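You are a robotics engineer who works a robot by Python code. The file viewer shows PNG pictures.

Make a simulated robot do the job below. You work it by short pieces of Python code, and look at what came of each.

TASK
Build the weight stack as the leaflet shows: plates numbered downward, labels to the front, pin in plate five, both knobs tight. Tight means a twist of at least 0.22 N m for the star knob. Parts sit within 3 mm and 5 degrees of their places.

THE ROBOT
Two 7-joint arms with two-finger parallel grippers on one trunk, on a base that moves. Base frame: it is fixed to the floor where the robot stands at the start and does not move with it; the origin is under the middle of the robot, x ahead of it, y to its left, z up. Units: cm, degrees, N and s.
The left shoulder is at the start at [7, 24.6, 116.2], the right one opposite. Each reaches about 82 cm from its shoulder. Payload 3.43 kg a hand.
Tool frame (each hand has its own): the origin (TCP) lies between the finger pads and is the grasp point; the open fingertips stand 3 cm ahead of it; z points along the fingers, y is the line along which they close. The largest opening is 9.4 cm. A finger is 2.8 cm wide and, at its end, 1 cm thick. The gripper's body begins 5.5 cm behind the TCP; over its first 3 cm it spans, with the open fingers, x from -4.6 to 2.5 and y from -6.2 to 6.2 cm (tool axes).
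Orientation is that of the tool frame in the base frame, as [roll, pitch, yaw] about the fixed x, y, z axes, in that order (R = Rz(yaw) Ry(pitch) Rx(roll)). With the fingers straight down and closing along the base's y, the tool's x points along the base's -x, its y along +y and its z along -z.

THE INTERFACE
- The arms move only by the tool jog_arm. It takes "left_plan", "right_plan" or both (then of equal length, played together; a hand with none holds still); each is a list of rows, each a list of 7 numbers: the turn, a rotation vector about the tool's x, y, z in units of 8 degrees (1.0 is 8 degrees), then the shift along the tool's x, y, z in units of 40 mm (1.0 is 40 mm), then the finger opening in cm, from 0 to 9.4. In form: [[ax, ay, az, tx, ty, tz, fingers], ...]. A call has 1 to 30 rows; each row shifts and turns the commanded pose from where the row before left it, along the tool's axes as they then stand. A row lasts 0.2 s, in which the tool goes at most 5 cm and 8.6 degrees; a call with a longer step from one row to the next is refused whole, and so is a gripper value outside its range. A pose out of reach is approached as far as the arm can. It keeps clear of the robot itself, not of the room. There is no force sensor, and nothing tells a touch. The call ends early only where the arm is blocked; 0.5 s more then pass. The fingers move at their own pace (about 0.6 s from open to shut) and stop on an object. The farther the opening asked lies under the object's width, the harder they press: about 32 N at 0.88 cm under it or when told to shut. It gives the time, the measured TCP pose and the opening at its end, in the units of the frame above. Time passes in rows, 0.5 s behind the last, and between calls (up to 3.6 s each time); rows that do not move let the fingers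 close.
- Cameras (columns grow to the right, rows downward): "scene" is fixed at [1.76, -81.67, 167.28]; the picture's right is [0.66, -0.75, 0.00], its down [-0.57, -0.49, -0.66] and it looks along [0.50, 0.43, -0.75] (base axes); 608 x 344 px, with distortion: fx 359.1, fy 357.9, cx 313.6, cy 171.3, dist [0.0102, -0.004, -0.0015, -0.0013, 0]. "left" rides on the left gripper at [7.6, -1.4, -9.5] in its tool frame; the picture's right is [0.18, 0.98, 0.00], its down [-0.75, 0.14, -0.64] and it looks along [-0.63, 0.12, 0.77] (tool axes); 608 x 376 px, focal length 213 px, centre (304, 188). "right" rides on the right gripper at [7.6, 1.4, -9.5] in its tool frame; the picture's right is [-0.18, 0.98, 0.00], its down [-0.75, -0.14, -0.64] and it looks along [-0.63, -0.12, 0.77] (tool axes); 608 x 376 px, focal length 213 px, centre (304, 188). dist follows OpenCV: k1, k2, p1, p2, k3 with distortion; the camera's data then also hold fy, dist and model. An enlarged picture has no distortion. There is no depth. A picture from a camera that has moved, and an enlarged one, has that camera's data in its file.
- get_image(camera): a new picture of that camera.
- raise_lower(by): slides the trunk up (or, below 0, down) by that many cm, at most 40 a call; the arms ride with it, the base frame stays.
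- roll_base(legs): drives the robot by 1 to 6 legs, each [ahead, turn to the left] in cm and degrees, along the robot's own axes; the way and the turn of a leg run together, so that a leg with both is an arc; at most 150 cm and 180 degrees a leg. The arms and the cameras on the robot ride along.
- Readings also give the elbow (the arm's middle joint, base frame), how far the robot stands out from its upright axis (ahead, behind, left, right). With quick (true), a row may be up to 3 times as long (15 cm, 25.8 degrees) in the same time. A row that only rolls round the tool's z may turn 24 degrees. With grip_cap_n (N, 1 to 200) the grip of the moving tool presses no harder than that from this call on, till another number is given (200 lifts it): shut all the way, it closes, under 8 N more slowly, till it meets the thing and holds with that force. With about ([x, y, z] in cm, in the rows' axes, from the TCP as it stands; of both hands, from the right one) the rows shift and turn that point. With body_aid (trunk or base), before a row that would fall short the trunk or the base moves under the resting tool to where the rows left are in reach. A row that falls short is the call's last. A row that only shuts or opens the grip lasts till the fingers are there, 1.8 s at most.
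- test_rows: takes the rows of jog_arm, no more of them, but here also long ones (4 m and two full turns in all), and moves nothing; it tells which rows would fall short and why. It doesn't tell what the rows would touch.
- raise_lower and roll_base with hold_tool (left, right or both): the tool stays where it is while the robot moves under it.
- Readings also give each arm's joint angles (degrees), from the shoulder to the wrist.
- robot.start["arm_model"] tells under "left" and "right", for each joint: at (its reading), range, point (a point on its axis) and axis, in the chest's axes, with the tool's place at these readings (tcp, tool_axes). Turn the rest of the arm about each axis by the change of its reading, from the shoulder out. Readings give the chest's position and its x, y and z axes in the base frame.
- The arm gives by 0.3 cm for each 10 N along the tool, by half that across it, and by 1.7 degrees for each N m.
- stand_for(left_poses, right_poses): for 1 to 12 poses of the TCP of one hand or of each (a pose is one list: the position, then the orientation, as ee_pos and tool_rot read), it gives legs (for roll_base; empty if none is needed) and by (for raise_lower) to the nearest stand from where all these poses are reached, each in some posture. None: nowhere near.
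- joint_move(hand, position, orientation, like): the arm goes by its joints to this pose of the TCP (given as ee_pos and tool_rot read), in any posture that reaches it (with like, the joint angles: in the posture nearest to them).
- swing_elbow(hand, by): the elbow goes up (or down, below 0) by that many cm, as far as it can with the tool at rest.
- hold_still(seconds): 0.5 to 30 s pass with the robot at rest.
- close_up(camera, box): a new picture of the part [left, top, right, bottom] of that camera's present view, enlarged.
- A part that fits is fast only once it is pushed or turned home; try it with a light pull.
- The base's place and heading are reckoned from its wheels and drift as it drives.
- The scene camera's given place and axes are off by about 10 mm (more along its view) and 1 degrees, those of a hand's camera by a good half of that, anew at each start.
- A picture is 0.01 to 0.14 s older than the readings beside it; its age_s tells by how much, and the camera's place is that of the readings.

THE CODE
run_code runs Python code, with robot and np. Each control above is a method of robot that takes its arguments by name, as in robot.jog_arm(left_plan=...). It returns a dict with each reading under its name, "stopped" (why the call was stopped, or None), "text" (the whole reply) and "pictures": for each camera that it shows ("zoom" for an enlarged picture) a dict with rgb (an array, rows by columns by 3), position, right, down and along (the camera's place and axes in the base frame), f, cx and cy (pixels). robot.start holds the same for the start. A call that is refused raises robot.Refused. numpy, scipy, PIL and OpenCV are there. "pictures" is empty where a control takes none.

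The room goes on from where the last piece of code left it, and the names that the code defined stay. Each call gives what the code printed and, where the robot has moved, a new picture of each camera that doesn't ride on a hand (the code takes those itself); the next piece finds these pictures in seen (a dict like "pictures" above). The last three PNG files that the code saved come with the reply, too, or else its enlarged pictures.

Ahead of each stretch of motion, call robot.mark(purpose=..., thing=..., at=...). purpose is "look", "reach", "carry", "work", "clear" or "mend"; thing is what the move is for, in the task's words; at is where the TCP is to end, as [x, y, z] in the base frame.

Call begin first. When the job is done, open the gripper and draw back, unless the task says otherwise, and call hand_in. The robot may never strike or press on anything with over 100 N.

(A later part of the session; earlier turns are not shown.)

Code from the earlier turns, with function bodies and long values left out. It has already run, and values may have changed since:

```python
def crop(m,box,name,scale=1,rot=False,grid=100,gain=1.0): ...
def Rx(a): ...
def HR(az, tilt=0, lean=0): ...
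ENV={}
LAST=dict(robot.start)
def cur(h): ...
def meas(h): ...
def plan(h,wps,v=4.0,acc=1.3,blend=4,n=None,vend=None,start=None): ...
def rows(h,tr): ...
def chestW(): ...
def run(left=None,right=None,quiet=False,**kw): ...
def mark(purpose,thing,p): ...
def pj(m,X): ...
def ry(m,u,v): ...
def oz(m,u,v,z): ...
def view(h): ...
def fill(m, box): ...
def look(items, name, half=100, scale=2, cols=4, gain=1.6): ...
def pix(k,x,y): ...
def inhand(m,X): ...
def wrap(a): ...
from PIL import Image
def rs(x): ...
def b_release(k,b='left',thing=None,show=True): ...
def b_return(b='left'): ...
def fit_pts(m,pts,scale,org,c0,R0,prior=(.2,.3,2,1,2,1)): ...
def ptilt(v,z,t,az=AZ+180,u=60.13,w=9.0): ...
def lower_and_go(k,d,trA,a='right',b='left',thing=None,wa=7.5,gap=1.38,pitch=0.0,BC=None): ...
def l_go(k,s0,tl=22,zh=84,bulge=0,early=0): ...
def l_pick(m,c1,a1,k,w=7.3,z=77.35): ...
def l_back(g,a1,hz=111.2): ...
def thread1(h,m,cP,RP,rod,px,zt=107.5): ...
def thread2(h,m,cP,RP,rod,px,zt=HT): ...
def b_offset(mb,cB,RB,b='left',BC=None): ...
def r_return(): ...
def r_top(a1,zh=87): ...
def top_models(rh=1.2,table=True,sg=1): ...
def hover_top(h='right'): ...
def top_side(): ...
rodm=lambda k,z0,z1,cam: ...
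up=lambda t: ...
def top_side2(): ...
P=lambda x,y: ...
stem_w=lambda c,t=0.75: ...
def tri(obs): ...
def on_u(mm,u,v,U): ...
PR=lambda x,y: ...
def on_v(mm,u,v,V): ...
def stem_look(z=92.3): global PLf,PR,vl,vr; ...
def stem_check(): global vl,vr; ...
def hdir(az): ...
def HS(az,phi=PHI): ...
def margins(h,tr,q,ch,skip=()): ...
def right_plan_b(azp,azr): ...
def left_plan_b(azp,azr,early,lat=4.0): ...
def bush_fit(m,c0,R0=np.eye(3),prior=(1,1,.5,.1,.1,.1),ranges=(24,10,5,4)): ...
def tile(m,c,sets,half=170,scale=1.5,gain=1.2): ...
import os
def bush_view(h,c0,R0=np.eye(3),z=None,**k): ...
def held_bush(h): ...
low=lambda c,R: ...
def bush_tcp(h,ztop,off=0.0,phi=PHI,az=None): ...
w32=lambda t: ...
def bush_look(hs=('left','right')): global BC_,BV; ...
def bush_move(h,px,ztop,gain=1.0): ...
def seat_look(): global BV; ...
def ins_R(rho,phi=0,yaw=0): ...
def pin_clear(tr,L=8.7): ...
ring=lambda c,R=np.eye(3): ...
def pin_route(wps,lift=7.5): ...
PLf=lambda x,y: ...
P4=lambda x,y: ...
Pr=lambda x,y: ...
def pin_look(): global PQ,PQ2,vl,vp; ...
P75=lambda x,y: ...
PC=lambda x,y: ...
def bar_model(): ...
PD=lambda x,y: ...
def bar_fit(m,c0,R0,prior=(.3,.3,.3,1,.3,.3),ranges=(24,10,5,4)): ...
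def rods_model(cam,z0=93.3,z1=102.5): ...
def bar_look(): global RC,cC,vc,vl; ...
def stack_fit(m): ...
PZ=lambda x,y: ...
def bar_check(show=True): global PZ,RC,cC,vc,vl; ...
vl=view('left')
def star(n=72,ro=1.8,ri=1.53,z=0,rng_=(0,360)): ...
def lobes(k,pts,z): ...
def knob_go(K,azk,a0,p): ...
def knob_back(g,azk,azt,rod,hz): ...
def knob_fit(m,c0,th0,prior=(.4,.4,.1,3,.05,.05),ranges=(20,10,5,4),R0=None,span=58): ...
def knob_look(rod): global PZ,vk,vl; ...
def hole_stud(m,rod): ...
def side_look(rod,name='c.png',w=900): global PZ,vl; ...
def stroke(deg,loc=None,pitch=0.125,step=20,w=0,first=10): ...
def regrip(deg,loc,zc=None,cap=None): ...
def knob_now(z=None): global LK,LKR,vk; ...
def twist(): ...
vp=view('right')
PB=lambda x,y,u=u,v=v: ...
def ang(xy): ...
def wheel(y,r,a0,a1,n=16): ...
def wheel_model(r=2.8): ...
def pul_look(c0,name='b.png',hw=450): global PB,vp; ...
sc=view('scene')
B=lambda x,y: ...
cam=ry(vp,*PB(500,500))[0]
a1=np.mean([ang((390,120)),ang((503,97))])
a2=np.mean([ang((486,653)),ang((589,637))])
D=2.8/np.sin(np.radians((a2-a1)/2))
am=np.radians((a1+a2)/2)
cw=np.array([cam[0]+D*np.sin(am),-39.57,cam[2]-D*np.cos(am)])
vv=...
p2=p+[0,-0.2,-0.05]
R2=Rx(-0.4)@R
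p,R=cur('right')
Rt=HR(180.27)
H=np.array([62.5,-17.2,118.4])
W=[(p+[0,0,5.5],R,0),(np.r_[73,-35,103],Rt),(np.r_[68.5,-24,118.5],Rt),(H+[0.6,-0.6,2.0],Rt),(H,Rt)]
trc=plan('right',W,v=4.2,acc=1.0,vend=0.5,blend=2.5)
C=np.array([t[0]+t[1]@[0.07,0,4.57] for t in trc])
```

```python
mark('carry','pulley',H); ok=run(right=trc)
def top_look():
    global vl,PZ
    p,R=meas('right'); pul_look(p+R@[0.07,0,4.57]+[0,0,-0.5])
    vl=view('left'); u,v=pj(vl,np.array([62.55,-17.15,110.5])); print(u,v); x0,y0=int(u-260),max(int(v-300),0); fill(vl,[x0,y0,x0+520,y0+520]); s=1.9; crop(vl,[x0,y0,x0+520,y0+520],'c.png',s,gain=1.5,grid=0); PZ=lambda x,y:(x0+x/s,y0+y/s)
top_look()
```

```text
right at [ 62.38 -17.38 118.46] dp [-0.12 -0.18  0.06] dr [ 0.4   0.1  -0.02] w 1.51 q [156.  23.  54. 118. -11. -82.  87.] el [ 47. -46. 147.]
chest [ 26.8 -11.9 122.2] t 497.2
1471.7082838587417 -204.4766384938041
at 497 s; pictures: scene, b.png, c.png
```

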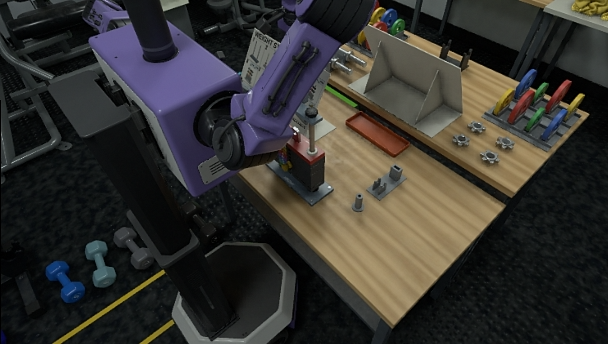

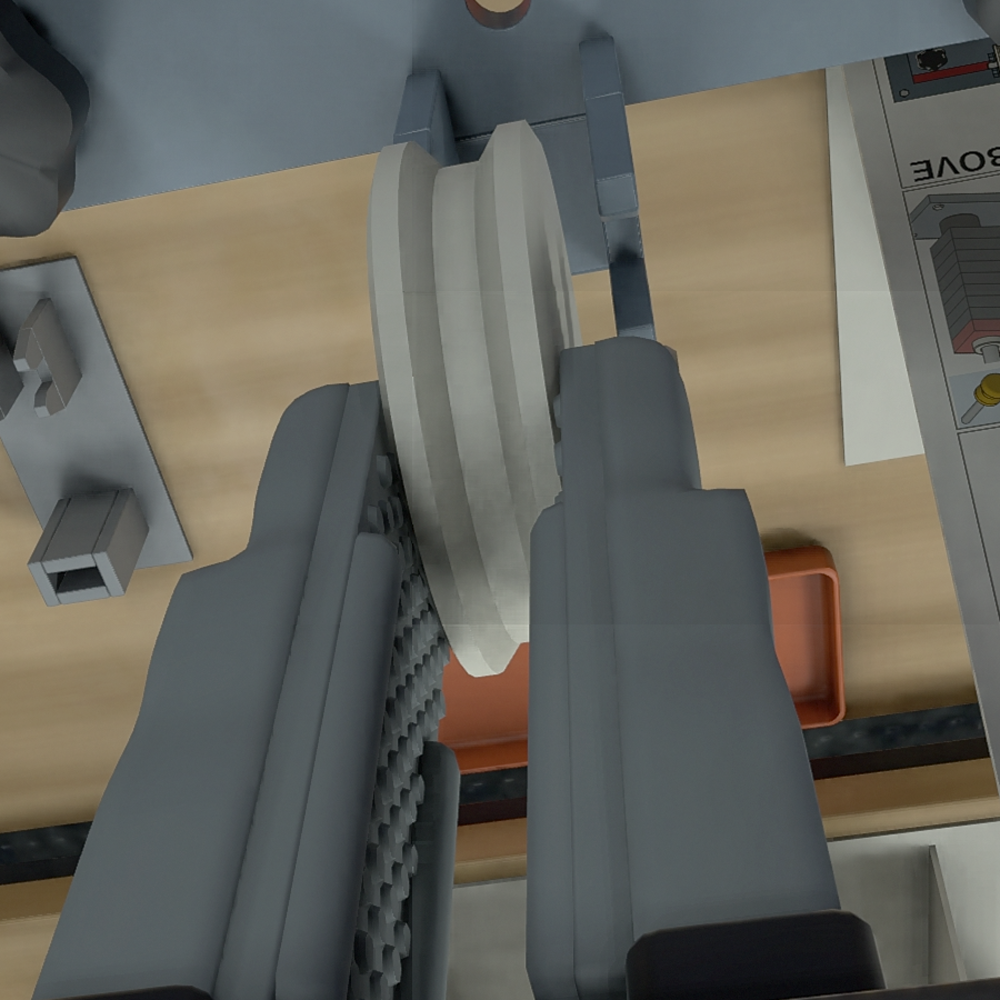

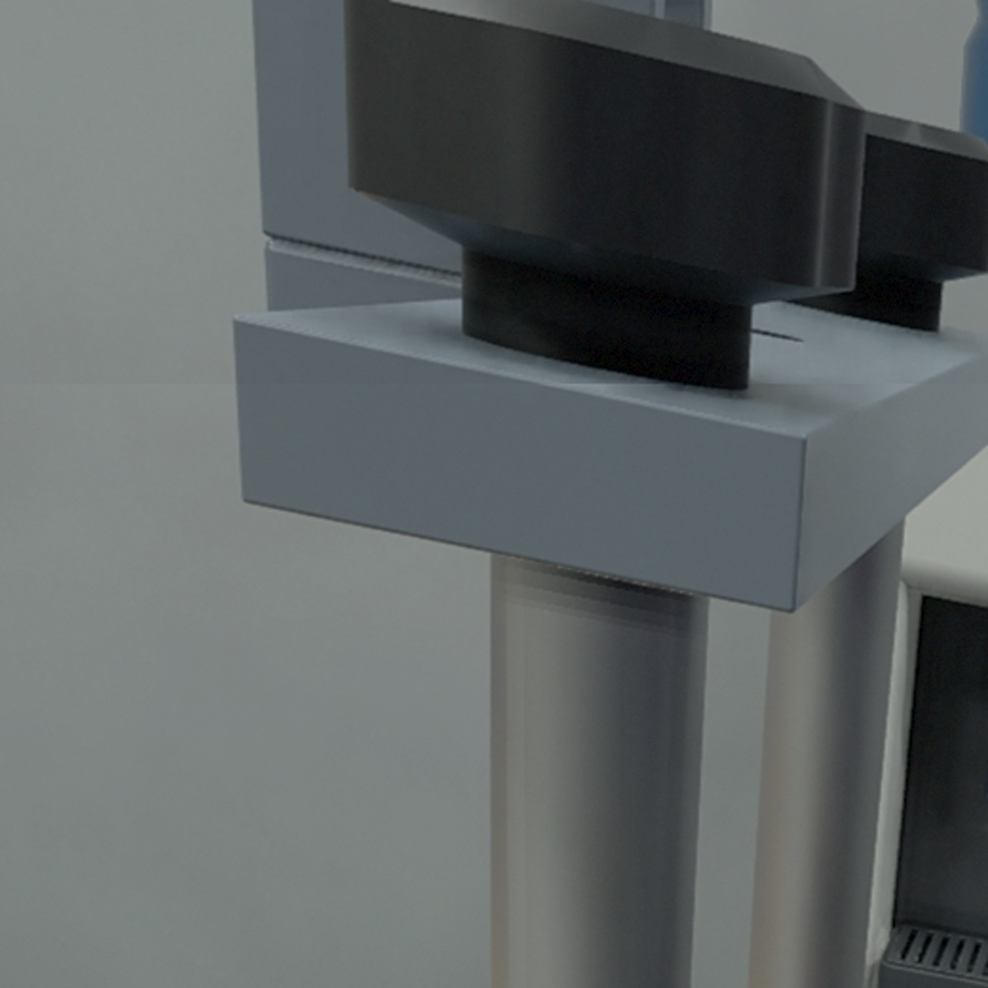

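```python
cam=ry(vp,*PB(500,500))[0]; print('cam',cam)
for n,xy,z in [('Lbase in',(580,42),106),('Lbase out',(611,36),106),('Rbase out',(411,76),106),('Rbase in',(440,70),106),('bar back',(200,190),106),('bar back2',(760,81),106),('hole back',(501,27),106)]: print(n,oz(vp,*PB(*xy),z))
ub=oz(vp,*PB(595,39),106)[0]
for xy in [(586,98),(622,91),(395,136),(429,129)]: print('shoulder',on_u(vp,*PB(*xy),ub))
for z in (110.1,110.3,110.5):
    print(z,[oz(vp,*PB(*xy),z)[:2] for xy in [(597,180),(633,175),(638,208),(601,213),(617,332),(652,326)]])
# wheel
a1=np.mean([ang((396,145)),ang((512,121))]); a2=ang((488,676)); D=2.8/np.sin(np.radians((a2-a1)/2)); am=np.radians((a1+a2)/2)
cw=np.array([cam[0]+D*np.sin(am),0,cam[2]-D*np.cos(am)]); vv=[oz(vp,*PB(*xy),cw[2]-2.8*np.sin(np.radians(a1)))[1] for xy in [(396,145),(512,121)]]+[oz(vp,*PB(488,676),cw[2]+2.8*np.sin(np.radians(a2)))[1]]; cw[1]=np.mean(vv[:2]); print(vv,cw,inhand(vp,cw))
```

```text
cam [ 55.314 -15.804 127.753]
Lbase in [ 60.819 -16.05  106.   ]
Lbase out [ 60.817 -15.606 106.   ]
Rbase out [ 60.849 -18.515 106.   ]
Rbase in [ 60.842 -18.087 106.   ]
bar back [ 61.884 -22.029 106.   ]
bar back2 [ 61.784 -13.57  106.   ]
hole back [ 60.433 -17.118 106.   ]
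shoulder [ 60.817 -16.043 108.654]
shoulder [ 60.817 -15.579 108.638]
shoulder [ 60.817 -18.535 108.779]
shoulder [ 60.817 -18.089 108.747]
110.1 [array([ 61.367, -16.032]), array([ 61.383, -15.591]), array([ 61.793, -15.58 ]), array([ 61.775, -16.04 ]), array([ 63.357, -16.051]), array([ 63.353, -15.589])]
110.3 [array([ 61.298, -16.029]), array([ 61.314, -15.593]), array([ 61.719, -15.583]), array([ 61.702, -16.037]), array([ 63.266, -16.048]), array([ 63.262, -15.592])]
110.5 [array([ 61.23 , -16.027]), array([ 61.245, -15.596]), array([ 61.646, -15.585]), array([ 61.629, -16.035]), array([ 63.174, -16.045]), array([ 63.171, -15.594])]
[np.float64(-17.935037052886635), np.float64(-16.74499592731281), np.float64(-17.88253957702244)] [ 62.346 -17.34  113.814] [ 0.014 -0.017  4.595]
at 497 s; pictures: none, as the robot has not moved
```

```python
p,R=cur('right'); e=p+[0.17,0.25,-0.8]; mark('carry','pulley',e)
run(right=[(p+(e-p)*[0.6,0.6,0.35],R,0),(e,R,0)])
def top_look():
    p,R=meas('right'); pul_look(p+R@[0.07,0,4.57]+[0,0,-0.5])
top_look(); os.remove('c.png')
```

```text
right at [ 62.62 -17.17 117.6 ] dp [-0.05 -0.22  0.  ] dr [ 0.3  -0.1   0.08] w 1.51 q [155.  22.  54. 118. -12. -81.  87.] el [ 47. -45. 147.]
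chest [ 26.8 -12.  122.2] t 498.3
at 498 s; pictures: scene, b.png
```

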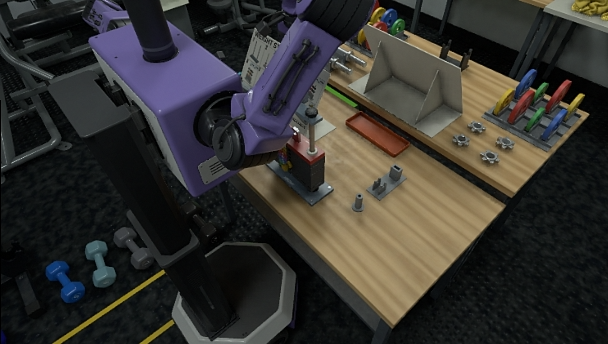

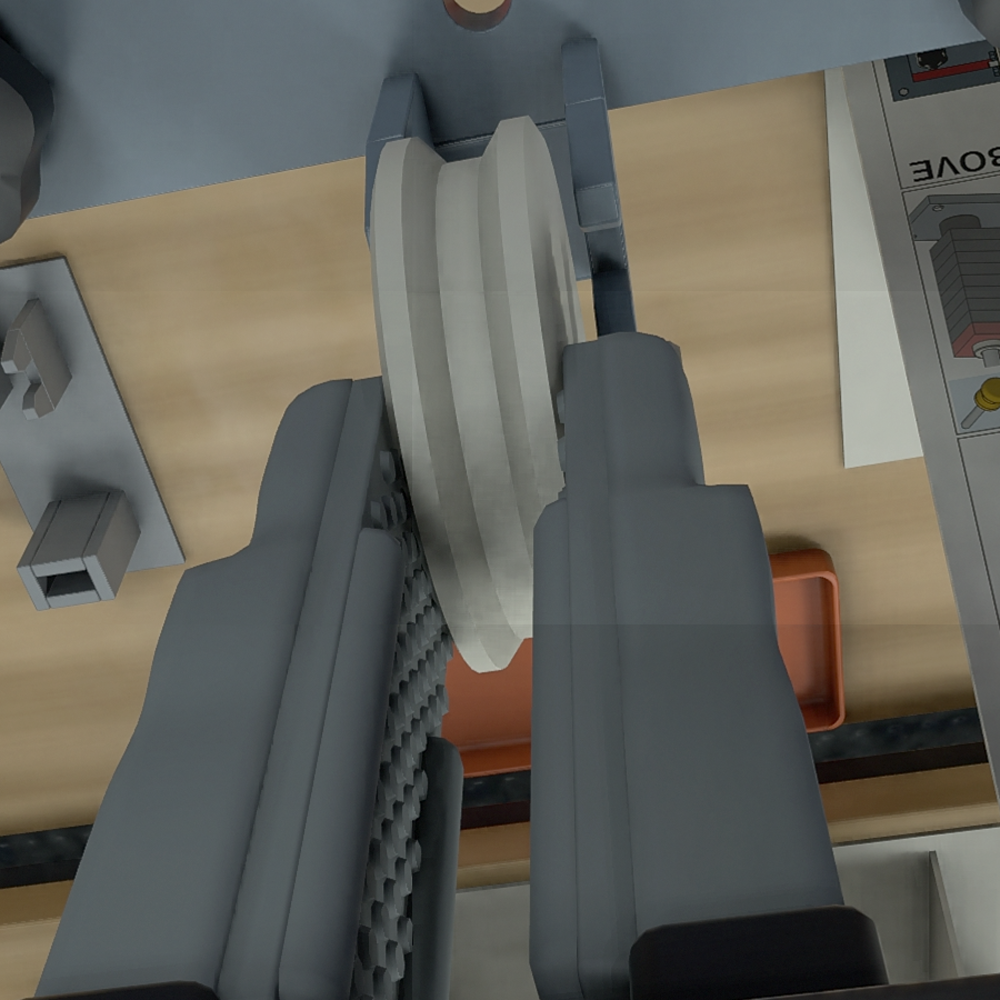

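```python
LW=np.array([0.014,-0.017,4.595])
def offs(Lin,Lout,Rout,Rin):
    P=np.array([oz(vp,*PB(*xy),106) for xy in (Lin,Lout,Rout,Rin)]); print(P.round(2)); s=P.mean(0)+[1.70,0,2.88]; p,R=vp['T']; w=p+R@LW; print('slot',s,'wheel',w,'slot-wheel',s-w); return s-w
d=offs((562,43),(595,37),(386,79),(416,73))
print([oz(vp,*PB(*xy),110.2)[:2] for xy in [(577,188),(613,183),(618,221),(581,227)]])
```

```text
[[ 60.83 -16.09 106.  ]
 [ 60.84 -15.64 106.  ]
 [ 60.87 -18.57 106.  ]
 [ 60.87 -18.14 106.  ]]
slot [ 62.553 -17.11  108.88 ] wheel [ 62.567 -17.099 112.92 ] slot-wheel [-0.014 -0.011 -4.04 ]
[array([ 61.341, -16.065]), array([ 61.355, -15.646]), array([ 61.804, -15.647]), array([ 61.8  , -16.087])]
at 498 s; pictures: none, as the robot has not moved
```

```python
p,R=cur('right'); e=p+[0,0,-3.1]; mark('carry','pulley',e)
run(right=plan('right',[(e,R,0)],v=0.9,acc=0.4,vend=0.4)); top_look()
```

```text
right at [ 62.68 -16.94 114.61] dp [0.01 0.01 0.11] dr [0.2  0.1  0.08] w 1.51 q [152.  21.  52. 120. -17. -75.  87.] el [ 48. -45. 146.]
chest [ 26.7 -12.  122.2] t 499.9
at 500 s; pictures: scene, b.png
```

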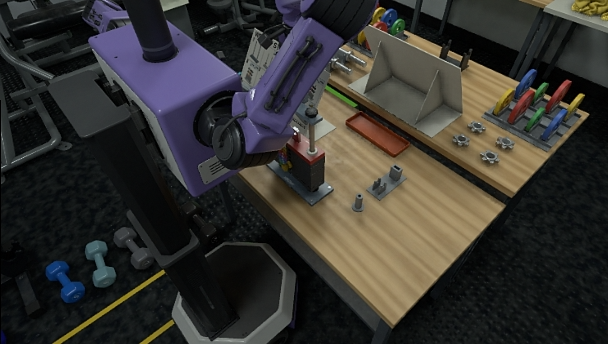

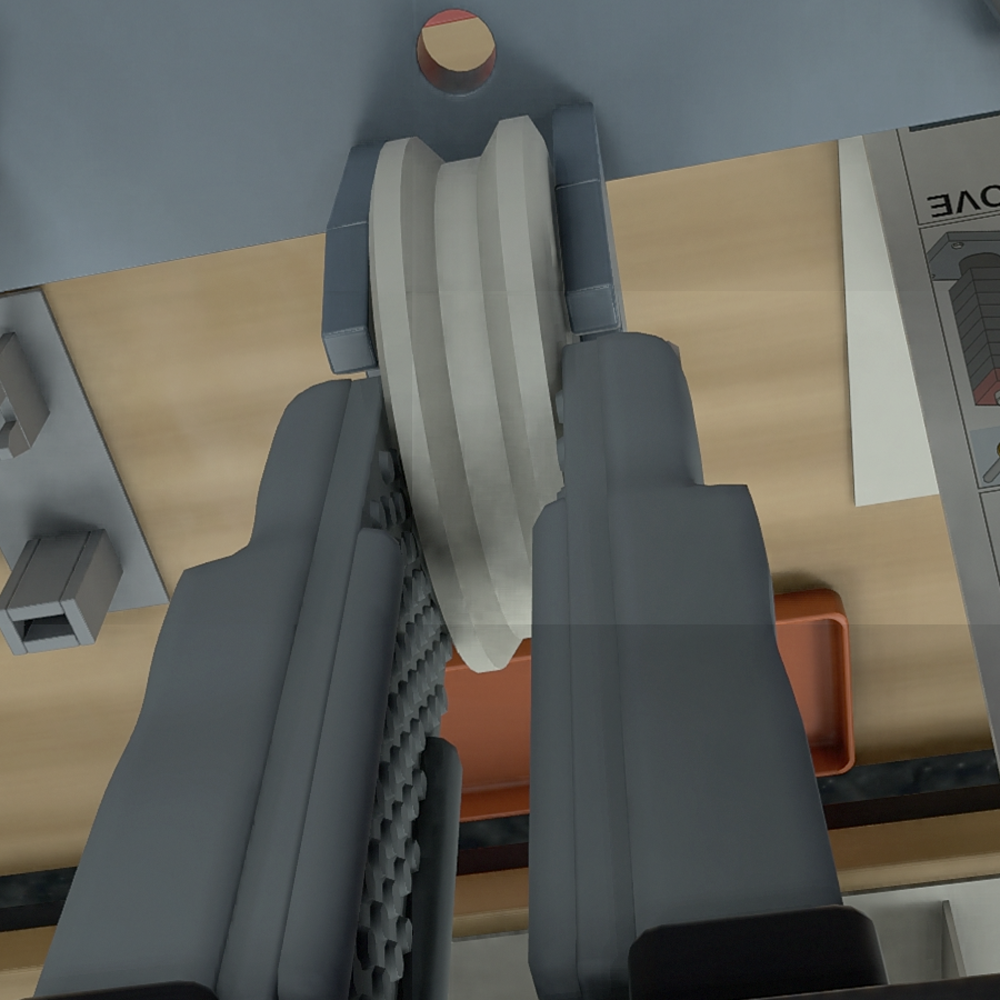

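```python
d=offs((553,108),(592,102),(351,148),(389,141))
print([oz(vp,*PB(*xy),110.2)[:2] for xy in [(568,290),(613,284),(618,326),(572,333),(323,333),(369,326),(376,366),(331,373)]])
```

```text
[[ 60.83 -16.02 106.  ]
 [ 60.84 -15.55 106.  ]
 [ 60.87 -18.53 106.  ]
 [ 60.86 -18.05 106.  ]]
slot [ 62.549 -17.039 108.88 ] wheel [ 62.624 -16.887 109.931] slot-wheel [-0.074 -0.151 -1.051]
[array([ 61.339, -15.995]), array([ 61.354, -15.544]), array([ 61.8  , -15.554]), array([ 61.795, -16.025]), array([ 61.361, -18.525]), array([ 61.368, -18.044]), array([ 61.806, -18.079]), array([ 61.802, -18.558])]
at 500 s; pictures: none, as the robot has not moved
```

```python
p,R=cur('right'); e=p+[-0.05,-0.12,-1.4]; mark('carry','pulley',e)
run(right=[(p+(e-p)*[a,a,b],R,0) for a,b in ((0.6,0.25),(1,0.55),(1,0.8),(1,1))]); top_look()
```

```text
right at [ 62.58 -17.01 113.64] dp [-0.04  0.06  0.54] dr [ 0.   -0.3   0.08] w 1.51 q [152.  20.  52. 120. -19. -73.  86.] el [ 49. -44. 146.]
chest [ 26.5 -11.9 122.4] t 501.0
at 501 s; pictures: scene, b.png
```

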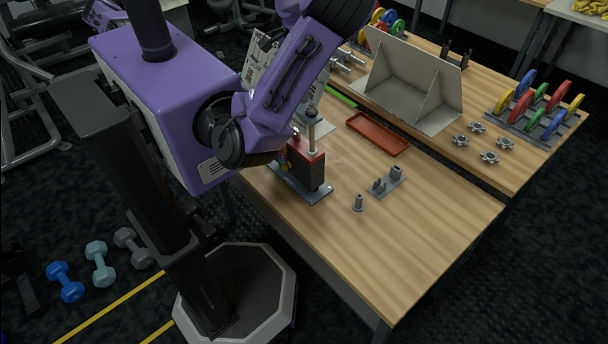

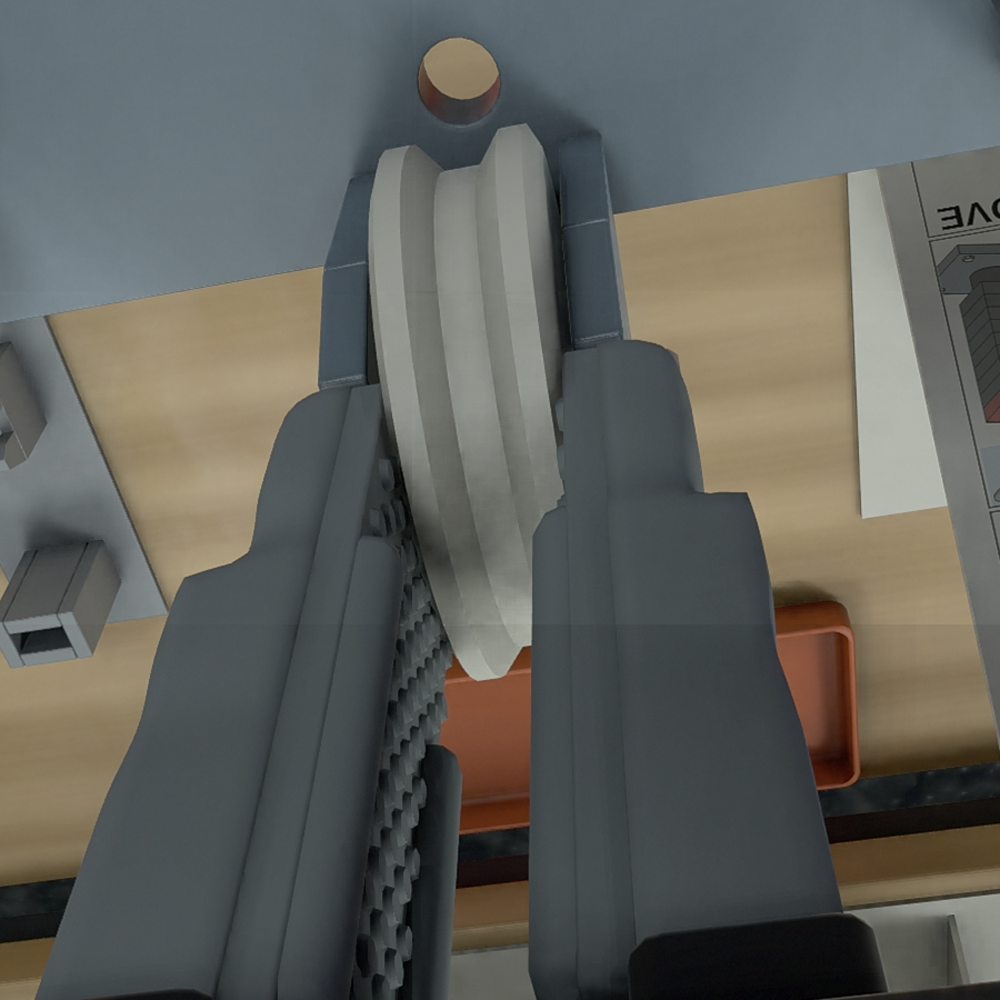

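```python
d=offs((560,138),(600,131),(351,179),(389,172))
import glob; print([(f,os.path.getsize(f)) for f in glob.glob('*.png')], os.getcwd())
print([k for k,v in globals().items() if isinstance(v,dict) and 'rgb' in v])
vl=view('left'); u,v=pj(vl,np.array([63.5,-17.15,107])); x0,y0=int(u-200),0; fill(vl,[x0,y0,x0+400,y0+260]); s=2.4; im=crop(vl,[x0,y0,x0+400,y0+260],'c.png',s,gain=1.3,grid=0); PZ=lambda x,y:(x0+x/s,y0+y/s)
```

```text
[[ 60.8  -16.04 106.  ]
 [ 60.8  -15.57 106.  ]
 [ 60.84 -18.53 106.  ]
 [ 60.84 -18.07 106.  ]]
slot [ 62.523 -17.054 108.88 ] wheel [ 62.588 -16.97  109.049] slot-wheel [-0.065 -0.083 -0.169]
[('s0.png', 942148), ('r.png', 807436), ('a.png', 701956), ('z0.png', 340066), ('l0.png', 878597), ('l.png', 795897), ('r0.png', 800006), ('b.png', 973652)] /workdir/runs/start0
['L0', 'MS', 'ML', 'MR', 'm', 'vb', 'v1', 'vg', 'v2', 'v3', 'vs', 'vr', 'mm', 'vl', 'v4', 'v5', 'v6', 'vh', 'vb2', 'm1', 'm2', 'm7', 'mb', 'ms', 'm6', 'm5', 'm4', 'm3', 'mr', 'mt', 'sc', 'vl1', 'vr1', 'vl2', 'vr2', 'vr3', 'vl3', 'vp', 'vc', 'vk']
at 501 s; pictures: c.png
```

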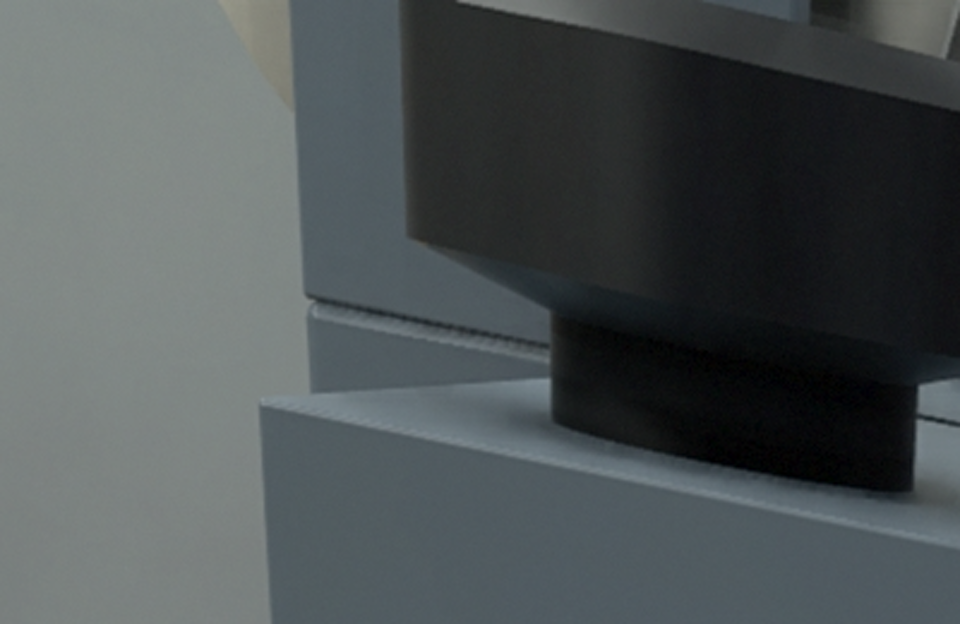

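```python
ref=on_v(vl,*PZ(308,300),-15.55); print('cheek rear bottom',ref)
for xy in [(218,0),(248,55),(293,111)]:
    X=on_v(vl,*PZ(*xy),-16.3); du=X[0]-ref[0]+1.70; print(X, 'axle above bar', X[2]-ref[2]+np.sqrt(2.8**2-du**2))
for k in ('L0','MS','ML','MR','m1','m2'): print(k,globals()[k]['rgb'].shape)
```

```text
cheek rear bottom [ 64.296 -15.55  105.956]
[ 65.055 -16.3   107.485] axle above bar 2.86908724577361
[ 64.869 -16.3   107.224] axle above bar 2.9031459492874374
[ 64.577 -16.3   106.972] axle above bar 2.995022811733018
L0 (376, 608, 3)
MS (2064, 3648, 3)
ML (2256, 3648, 3)
MR (2256, 3648, 3)
m1 (2256, 3648, 3)
m2 (2256, 3648, 3)
at 501 s; pictures: none, as the robot has not moved
```

View /workdir/runs/start0/z0.png

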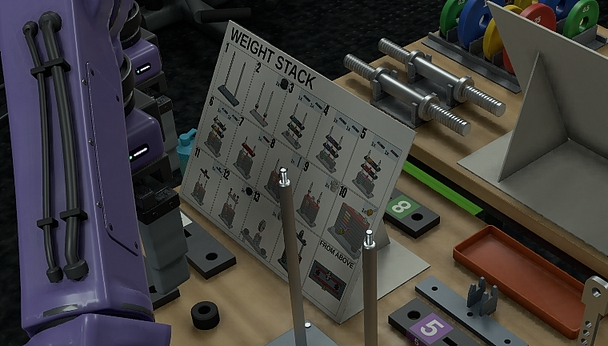

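```python
r=robot.get_image(camera='right'); im=r['pictures']['right']['rgb']; Image.fromarray(im).resize((1216,752),Image.LANCZOS).save('b.png')
z=robot.close_up(camera='right',box=[360,40,560,190])['pictures']['zoom']['rgb']; Image.fromarray(z).rotate(180).resize((z.shape[1]*2,z.shape[0]*2),Image.LANCZOS).save('c.png')
```

```text
at 501 s; pictures: b.png, c.png
```

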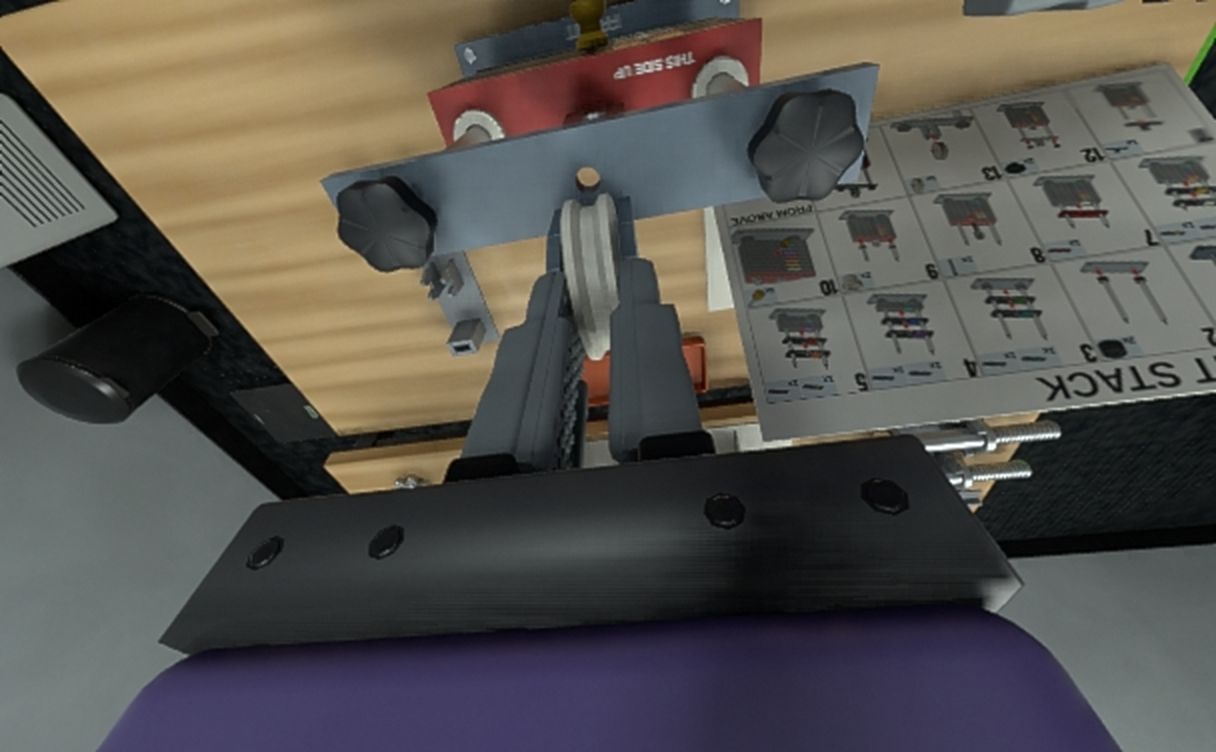

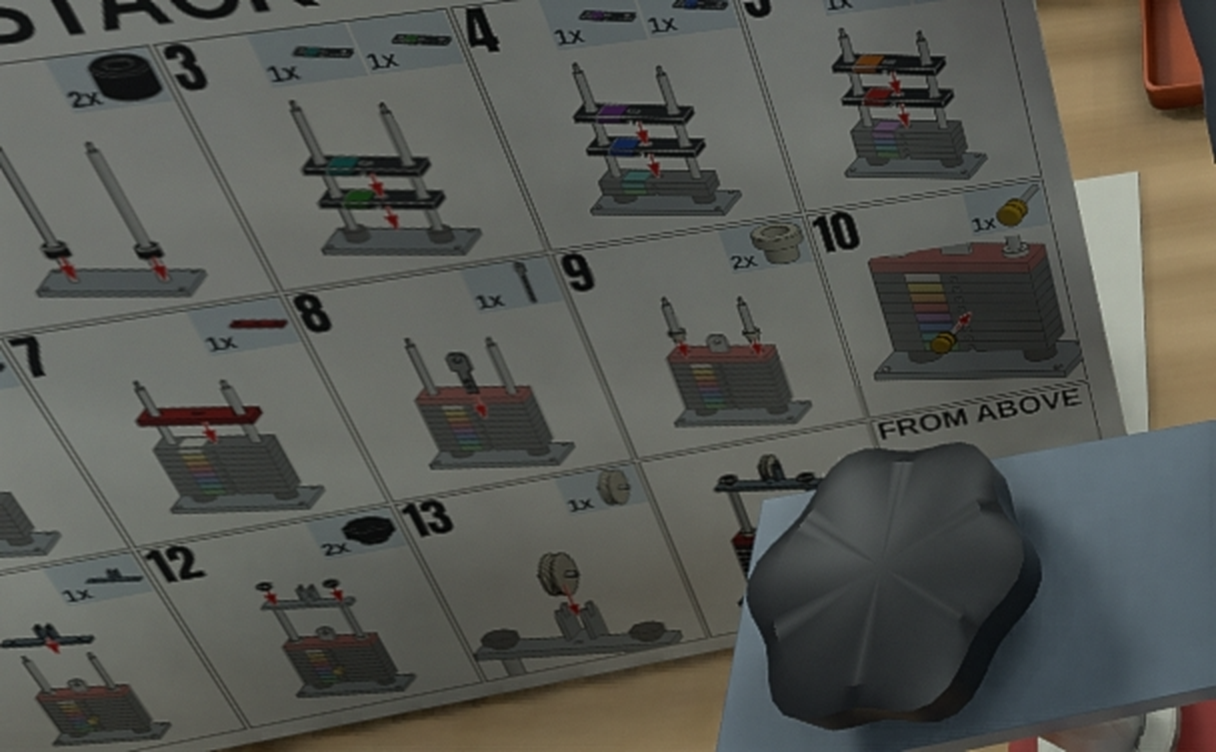

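```python
im0=im_prev=None
def side_w():
    global vl
    vl=view('left'); fill(vl,[x0,y0,x0+400,y0+260]); return crop(vl,[x0,y0,x0+400,y0+260],'c.png',s,gain=1.3,grid=0)
im0=side_w()
p,R=cur('right'); mark('work','pulley',p+[0,0,-0.5]); run(right=[(p+[0,0,-0.25],R,0),(p+[0,0,-0.5],R,0)])
im1=side_w(); Image.fromarray(np.hstack([im0[:450,150:600],im1[:450,150:600]])).save('c.png'); top_look()
```

```text
right at [ 62.57 -17.01 113.63] dp [-0.05  0.06  1.03] dr [ 0.2  -0.4   0.18] w 1.51 q [152.  20.  52. 120. -19. -73.  86.] el [ 49. -44. 146.]
chest [ 26.5 -11.9 122.3] t 501.7
at 502 s; pictures: scene, c.png, b.png
```

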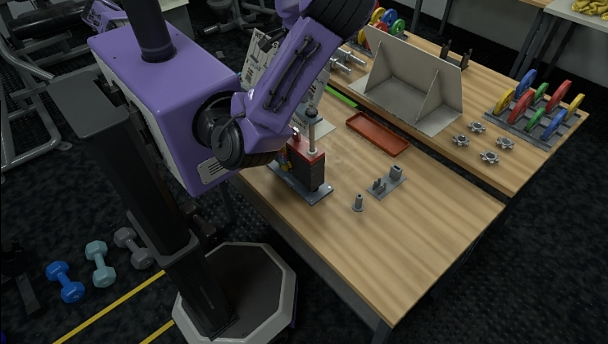

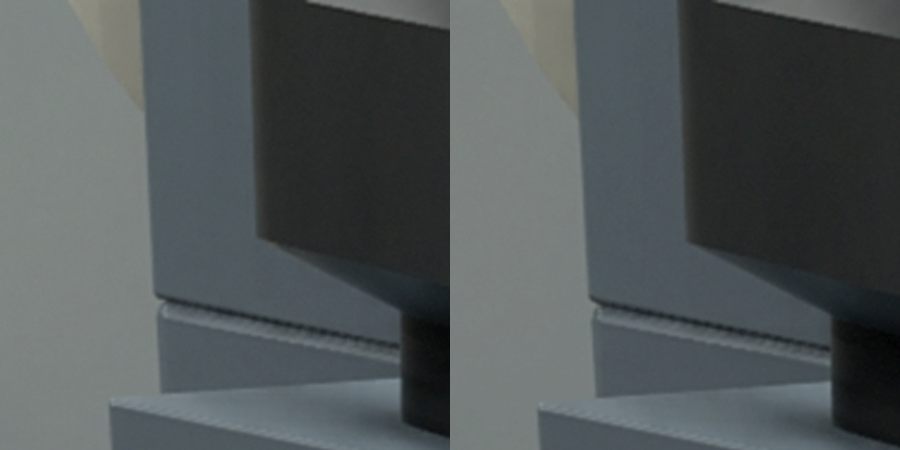

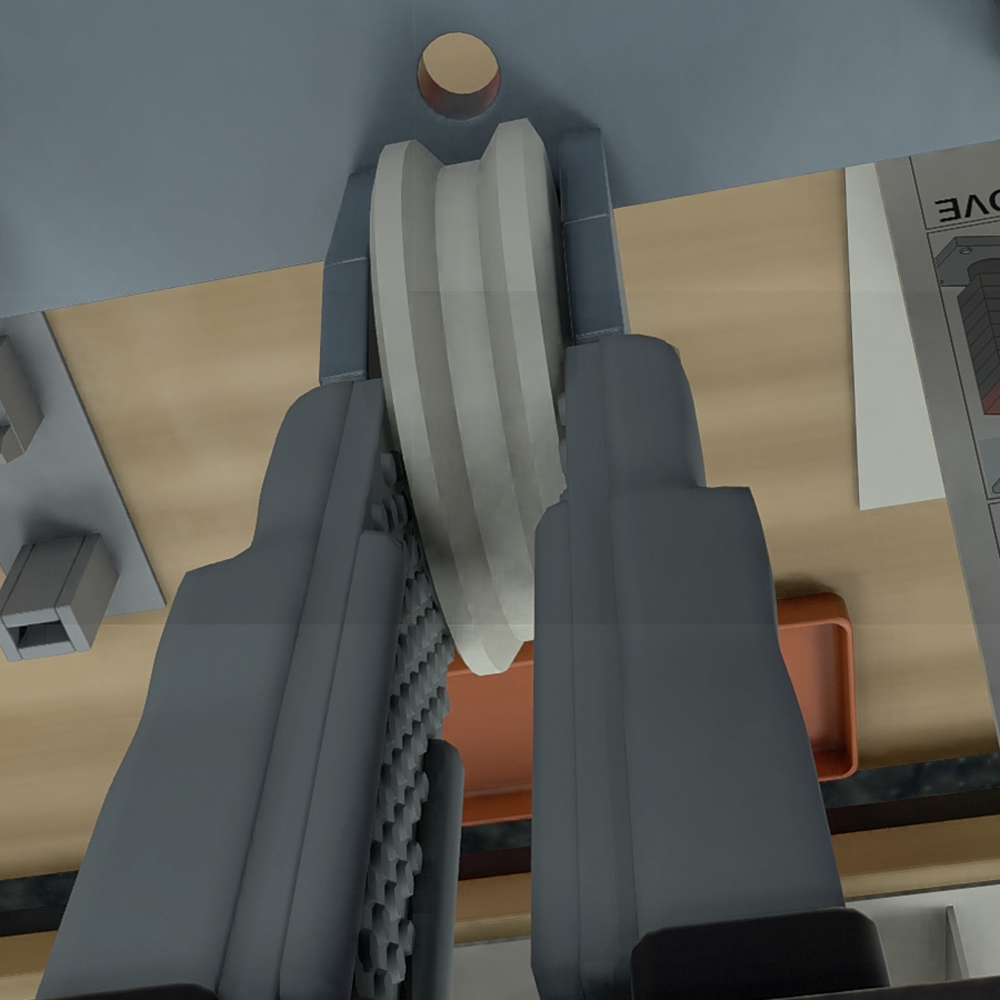

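```python
p,R=cur('right'); e=p+[0,0,6.5]; mark('clear','pulley',e)
trr=[(p+[0,0,0.5],R,0),(p+[0,0,0.95],R,0),(p+[0,0,0.95],R,4.6)]+plan('right',[(e,R,5.5)],start=(p+[0,0,0.95],R,4.6),v=2.5)
run(right=trr); pul_look(np.array([62.55,-17.1,108.5]),hw=350); os.remove('c.png')
```

```text
right at [ 62.91 -17.15 119.01] dp [ 0.29 -0.08 -0.09] dr [ 0.6   0.   -0.02] w 5.5 q [156.  22.  54. 116. -10. -83.  86.] el [ 47. -45. 147.]
chest [ 26.8 -11.8 122.2] t 504.1
at 504 s; pictures: scene, b.png
```

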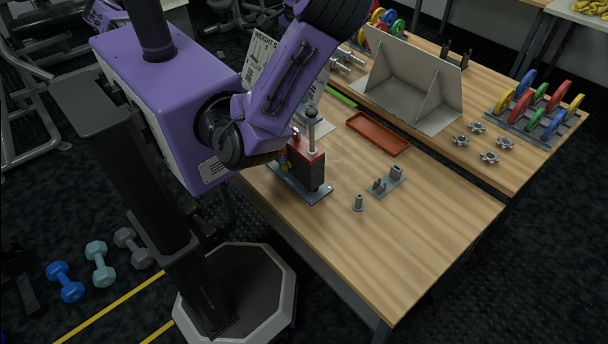

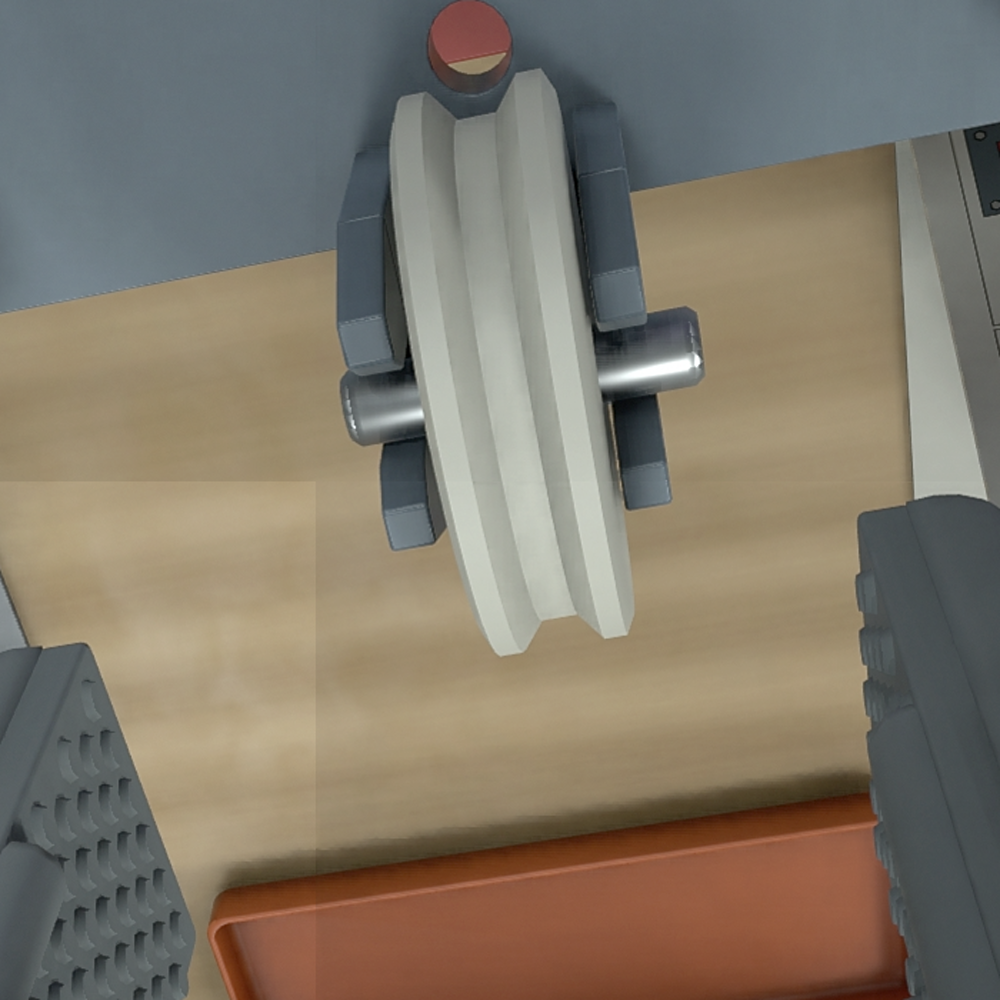

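```python
p,R=cur('right'); ER=np.array([66,-50,112.]); trR=plan('right',[(p+[1,-6,2.5],R,6),(np.r_[65,-36,120],HR(185),7),(ER,HR(190),7)],v=4.2,blend=5)
margins('right',trR,LAST['right_joint angles'],chestW(),('pulley',))
pl,Rl=cur('left'); print(Rl[:,2])
for dd in ([0,8,0],[2,8,0],[2,8,-2],[3,8,2]):
    trL=plan('left',[(pl+dd,Rl,6)],v=1.2); print(dd,robot.test_rows(left_plan=rows('left',trL))['text']); margins('left',trL,LAST['left_joint angles'],chestW(),())
print(robot.test_rows(right_plan=rows('right',trR))['text'])
```

```text
right rows 12 err 0.01 lim 0 q [ 170.   88.   24.  121.  -36. -126.   67.] el [ 37. -65. 124.] [(6.08, 'bar', 'fing', 0), (10.04, 'rodR', 'fing', 0), (10.47, 'rodL', 'fing', 0), (16.53, 'bar', 'body', 3)]
   margins [  0.  45.  93.  20. 128.  38.  86.] err 0.01
[ 0.018 -0.999  0.029]
[0, 8, 0] left hand would fall short: row 2, 4, 5 (row 2: joint 3, 5 at its end (1 is at the shoulder); short by 1.2 cm and 1.0 degrees; another posture of the arm reaches the last pose; with body_aid the robot looks for a place from which the rows are in reach)
left rows 8 err 0.35 lim 0 q [  72.   97.   62.  123.  157.   75. -157.] el [ 32.  42. 121.] [(8.59, 'bar', 'fing', 0), (9.24, 'rodL', 'fing', 0), (9.76, 'stack', 'fing', 0)]
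   margins [51. 50. -0. 14.  0. 89. 13.] err 0.47
[2, 8, 0] left hand would fall short: row 3, 4 (row 3: joint 3, 5 at its end (1 is at the shoulder); short by 1.3 cm and 1.0 degrees; another posture of the arm reaches the last pose; with body_aid the robot looks for a place from which the rows are in reach)
left rows 8 err 0.32 lim 0 q [  51.   94.   84.  121.  161.   75. -157.] el [ 34.  42. 121.] [(8.59, 'bar', 'fing', 0), (9.21, 'rodL', 'fing', 0), (9.77, 'stack', 'fing', 0), (15.74, 'leaf', 'body2', 7)]
   margins [52. 53. -0. 14.  0. 89. 14.] err 0.35
[2, 8, -2] every row is in reach
left rows 8 err 0.04 lim 0 q [ -15.   92.  147.  118.  163.   75. -162.] el [ 36.  42. 121.] [(8.69, 'bar', 'fing', 0), (9.21, 'rodL', 'fing', 0), (9.63, 'stack', 'fing', 0), (14.77, 'leaf', 'body2', 7)]
   margins [51. 55. -0. 14.  0. 89. 10.] err 0.04
[3, 8, 2] left hand would fall short: row 2, 4, 5 (row 2: joint 3, 5 at its end (1 is at the shoulder); short by 1.3 cm and 0.0 degrees; another posture of the arm reaches the last pose; with body_aid the robot looks for a place from which the rows are in reach)
left rows 8 err 0.28 lim 0 q [  86.   96.   55.  122.  157.   75. -150.] el [ 33.  42. 121.] [(8.49, 'bar', 'fing', 0), (9.2, 'rodL', 'fing', 0), (9.9, 'stack', 'fing', 0), (15.84, 'leaf', 'body2', 7)]
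   margins [52. 52. -0. 14.  0. 89. 18.] err 0.47
every row is in reach
at 504 s; pictures: scene
```

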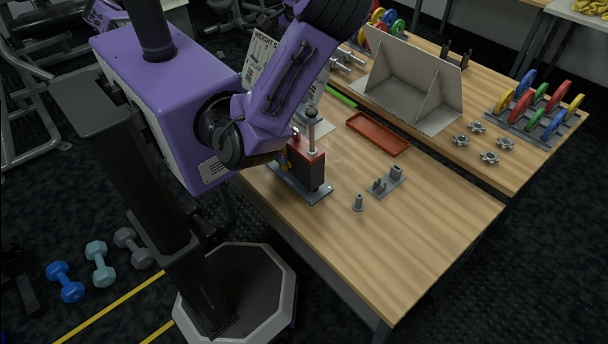

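```python
ER=np.array([72,-44,108.]); trR=plan('right',[(p+[2,-5,2.0],R,6),(np.r_[69,-34,117],HR(182),7),(ER,HR(182),7)],v=4.2,blend=5)
margins('right',trR,LAST['right_joint angles'],chestW(),('pulley',)); print(robot.test_rows(right_plan=rows('right',trR))['text'])
for dd in ([3,9,-4],[4,9,-5],[2,9,-5]):
    trL=plan('left',[(pl+dd,Rl,6)],v=1.2); print(dd,robot.test_rows(left_plan=rows('left',trL))['text']); margins('left',trL,LAST['left_joint angles'],chestW(),())
```

```text
right rows 11 err 0.00 lim 11 q [150.  60.  28. 114. -42. -89.  60.] el [ 44. -61. 135.] [(6.07, 'bar', 'fing', 0), (10.04, 'rodR', 'fing', 0), (10.47, 'rodL', 'fing', 0), (14.99, 'bar', 'body', 4)]
   margins [ 11.  45.  93.  26. 122.  71.  86.] err 0.00
every row is in reach
[3, 9, -4] every row is in reach
left rows 10 err 0.00 lim 0 q [ -14.   86.  147.  112.  156.   78. -159.] el [ 35.  42. 118.] [(8.67, 'bar', 'fing', 0), (9.12, 'rodL', 'fing', 0), (9.49, 'stack', 'fing', 0), (12.92, 'leaf', 'body2', 9)]
   margins [51. 60. -0. 14.  1. 86. 13.] err 0.01
[4, 9, -5] every row is in reach
left rows 10 err 0.00 lim 0 q [ -12.   81.  147.  109.  152.   79. -155.] el [ 35.  41. 116.] [(8.71, 'bar', 'fing', 0), (9.11, 'rodL', 'fing', 0), (9.44, 'stack', 'fing', 0), (11.55, 'leaf', 'body2', 9)]
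   margins [52. 61. -0. 14.  1. 85. 17.] err 0.01
[2, 9, -5] every row is in reach
left rows 10 err 0.00 lim 0 q [ -15.   85.  146.  112.  156.   78. -161.] el [ 35.  42. 118.] [(8.71, 'bar', 'fing', 0), (9.13, 'rodL', 'fing', 0), (9.44, 'stack', 'fing', 0), (13.3, 'leaf', 'body2', 9)]
   margins [51. 60. -0. 14.  1. 86. 11.] err 0.01
at 504 s; pictures: scene
```

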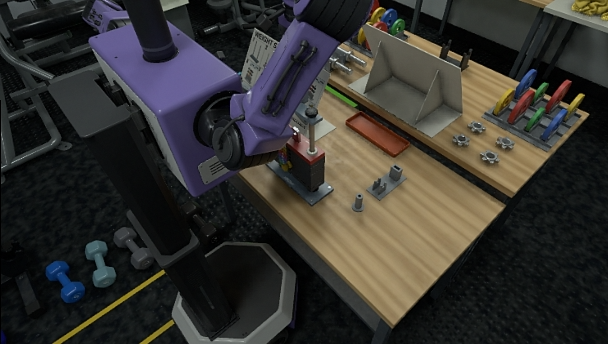

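```python
trL=plan('left',[(pl+[2,9,-5],Rl,7)],v=1.2); mark('clear','weight stack',ER); run(left=trL,right=trR)
sc=view('scene'); look([(sc,'stack',np.array([60,-17.15,92]),0)],'s.png',half=420,scale=1.25,gain=1.6)
for h,n in (('left','c.png'),('right','b.png')):
    im=robot.get_image(camera=h)['pictures'][h]['rgb']; Image.fromarray(im).resize((1216,752),Image.LANCZOS).save(n)
```

```text
left at [56.73 11.39 94.88] dp [ 0.07 -0.05  0.07] dr [0.21 0.   0.1 ] w 7.03 q [  -1.   88.  131.  113.  158.   78. -162.] el [ 35.  41. 118.]
right at [ 72.14 -44.06 107.79] dp [ 0.14 -0.06 -0.21] dr [ 0.6   0.02 -0.25] w 6.98 q [147.  63.  33. 113. -42. -93.  62.] el [ 44. -61. 133.]
chest [ 26.7 -11.9 121.9] t 507.0
at 507 s; pictures: scene, s.png, c.png, b.png
```

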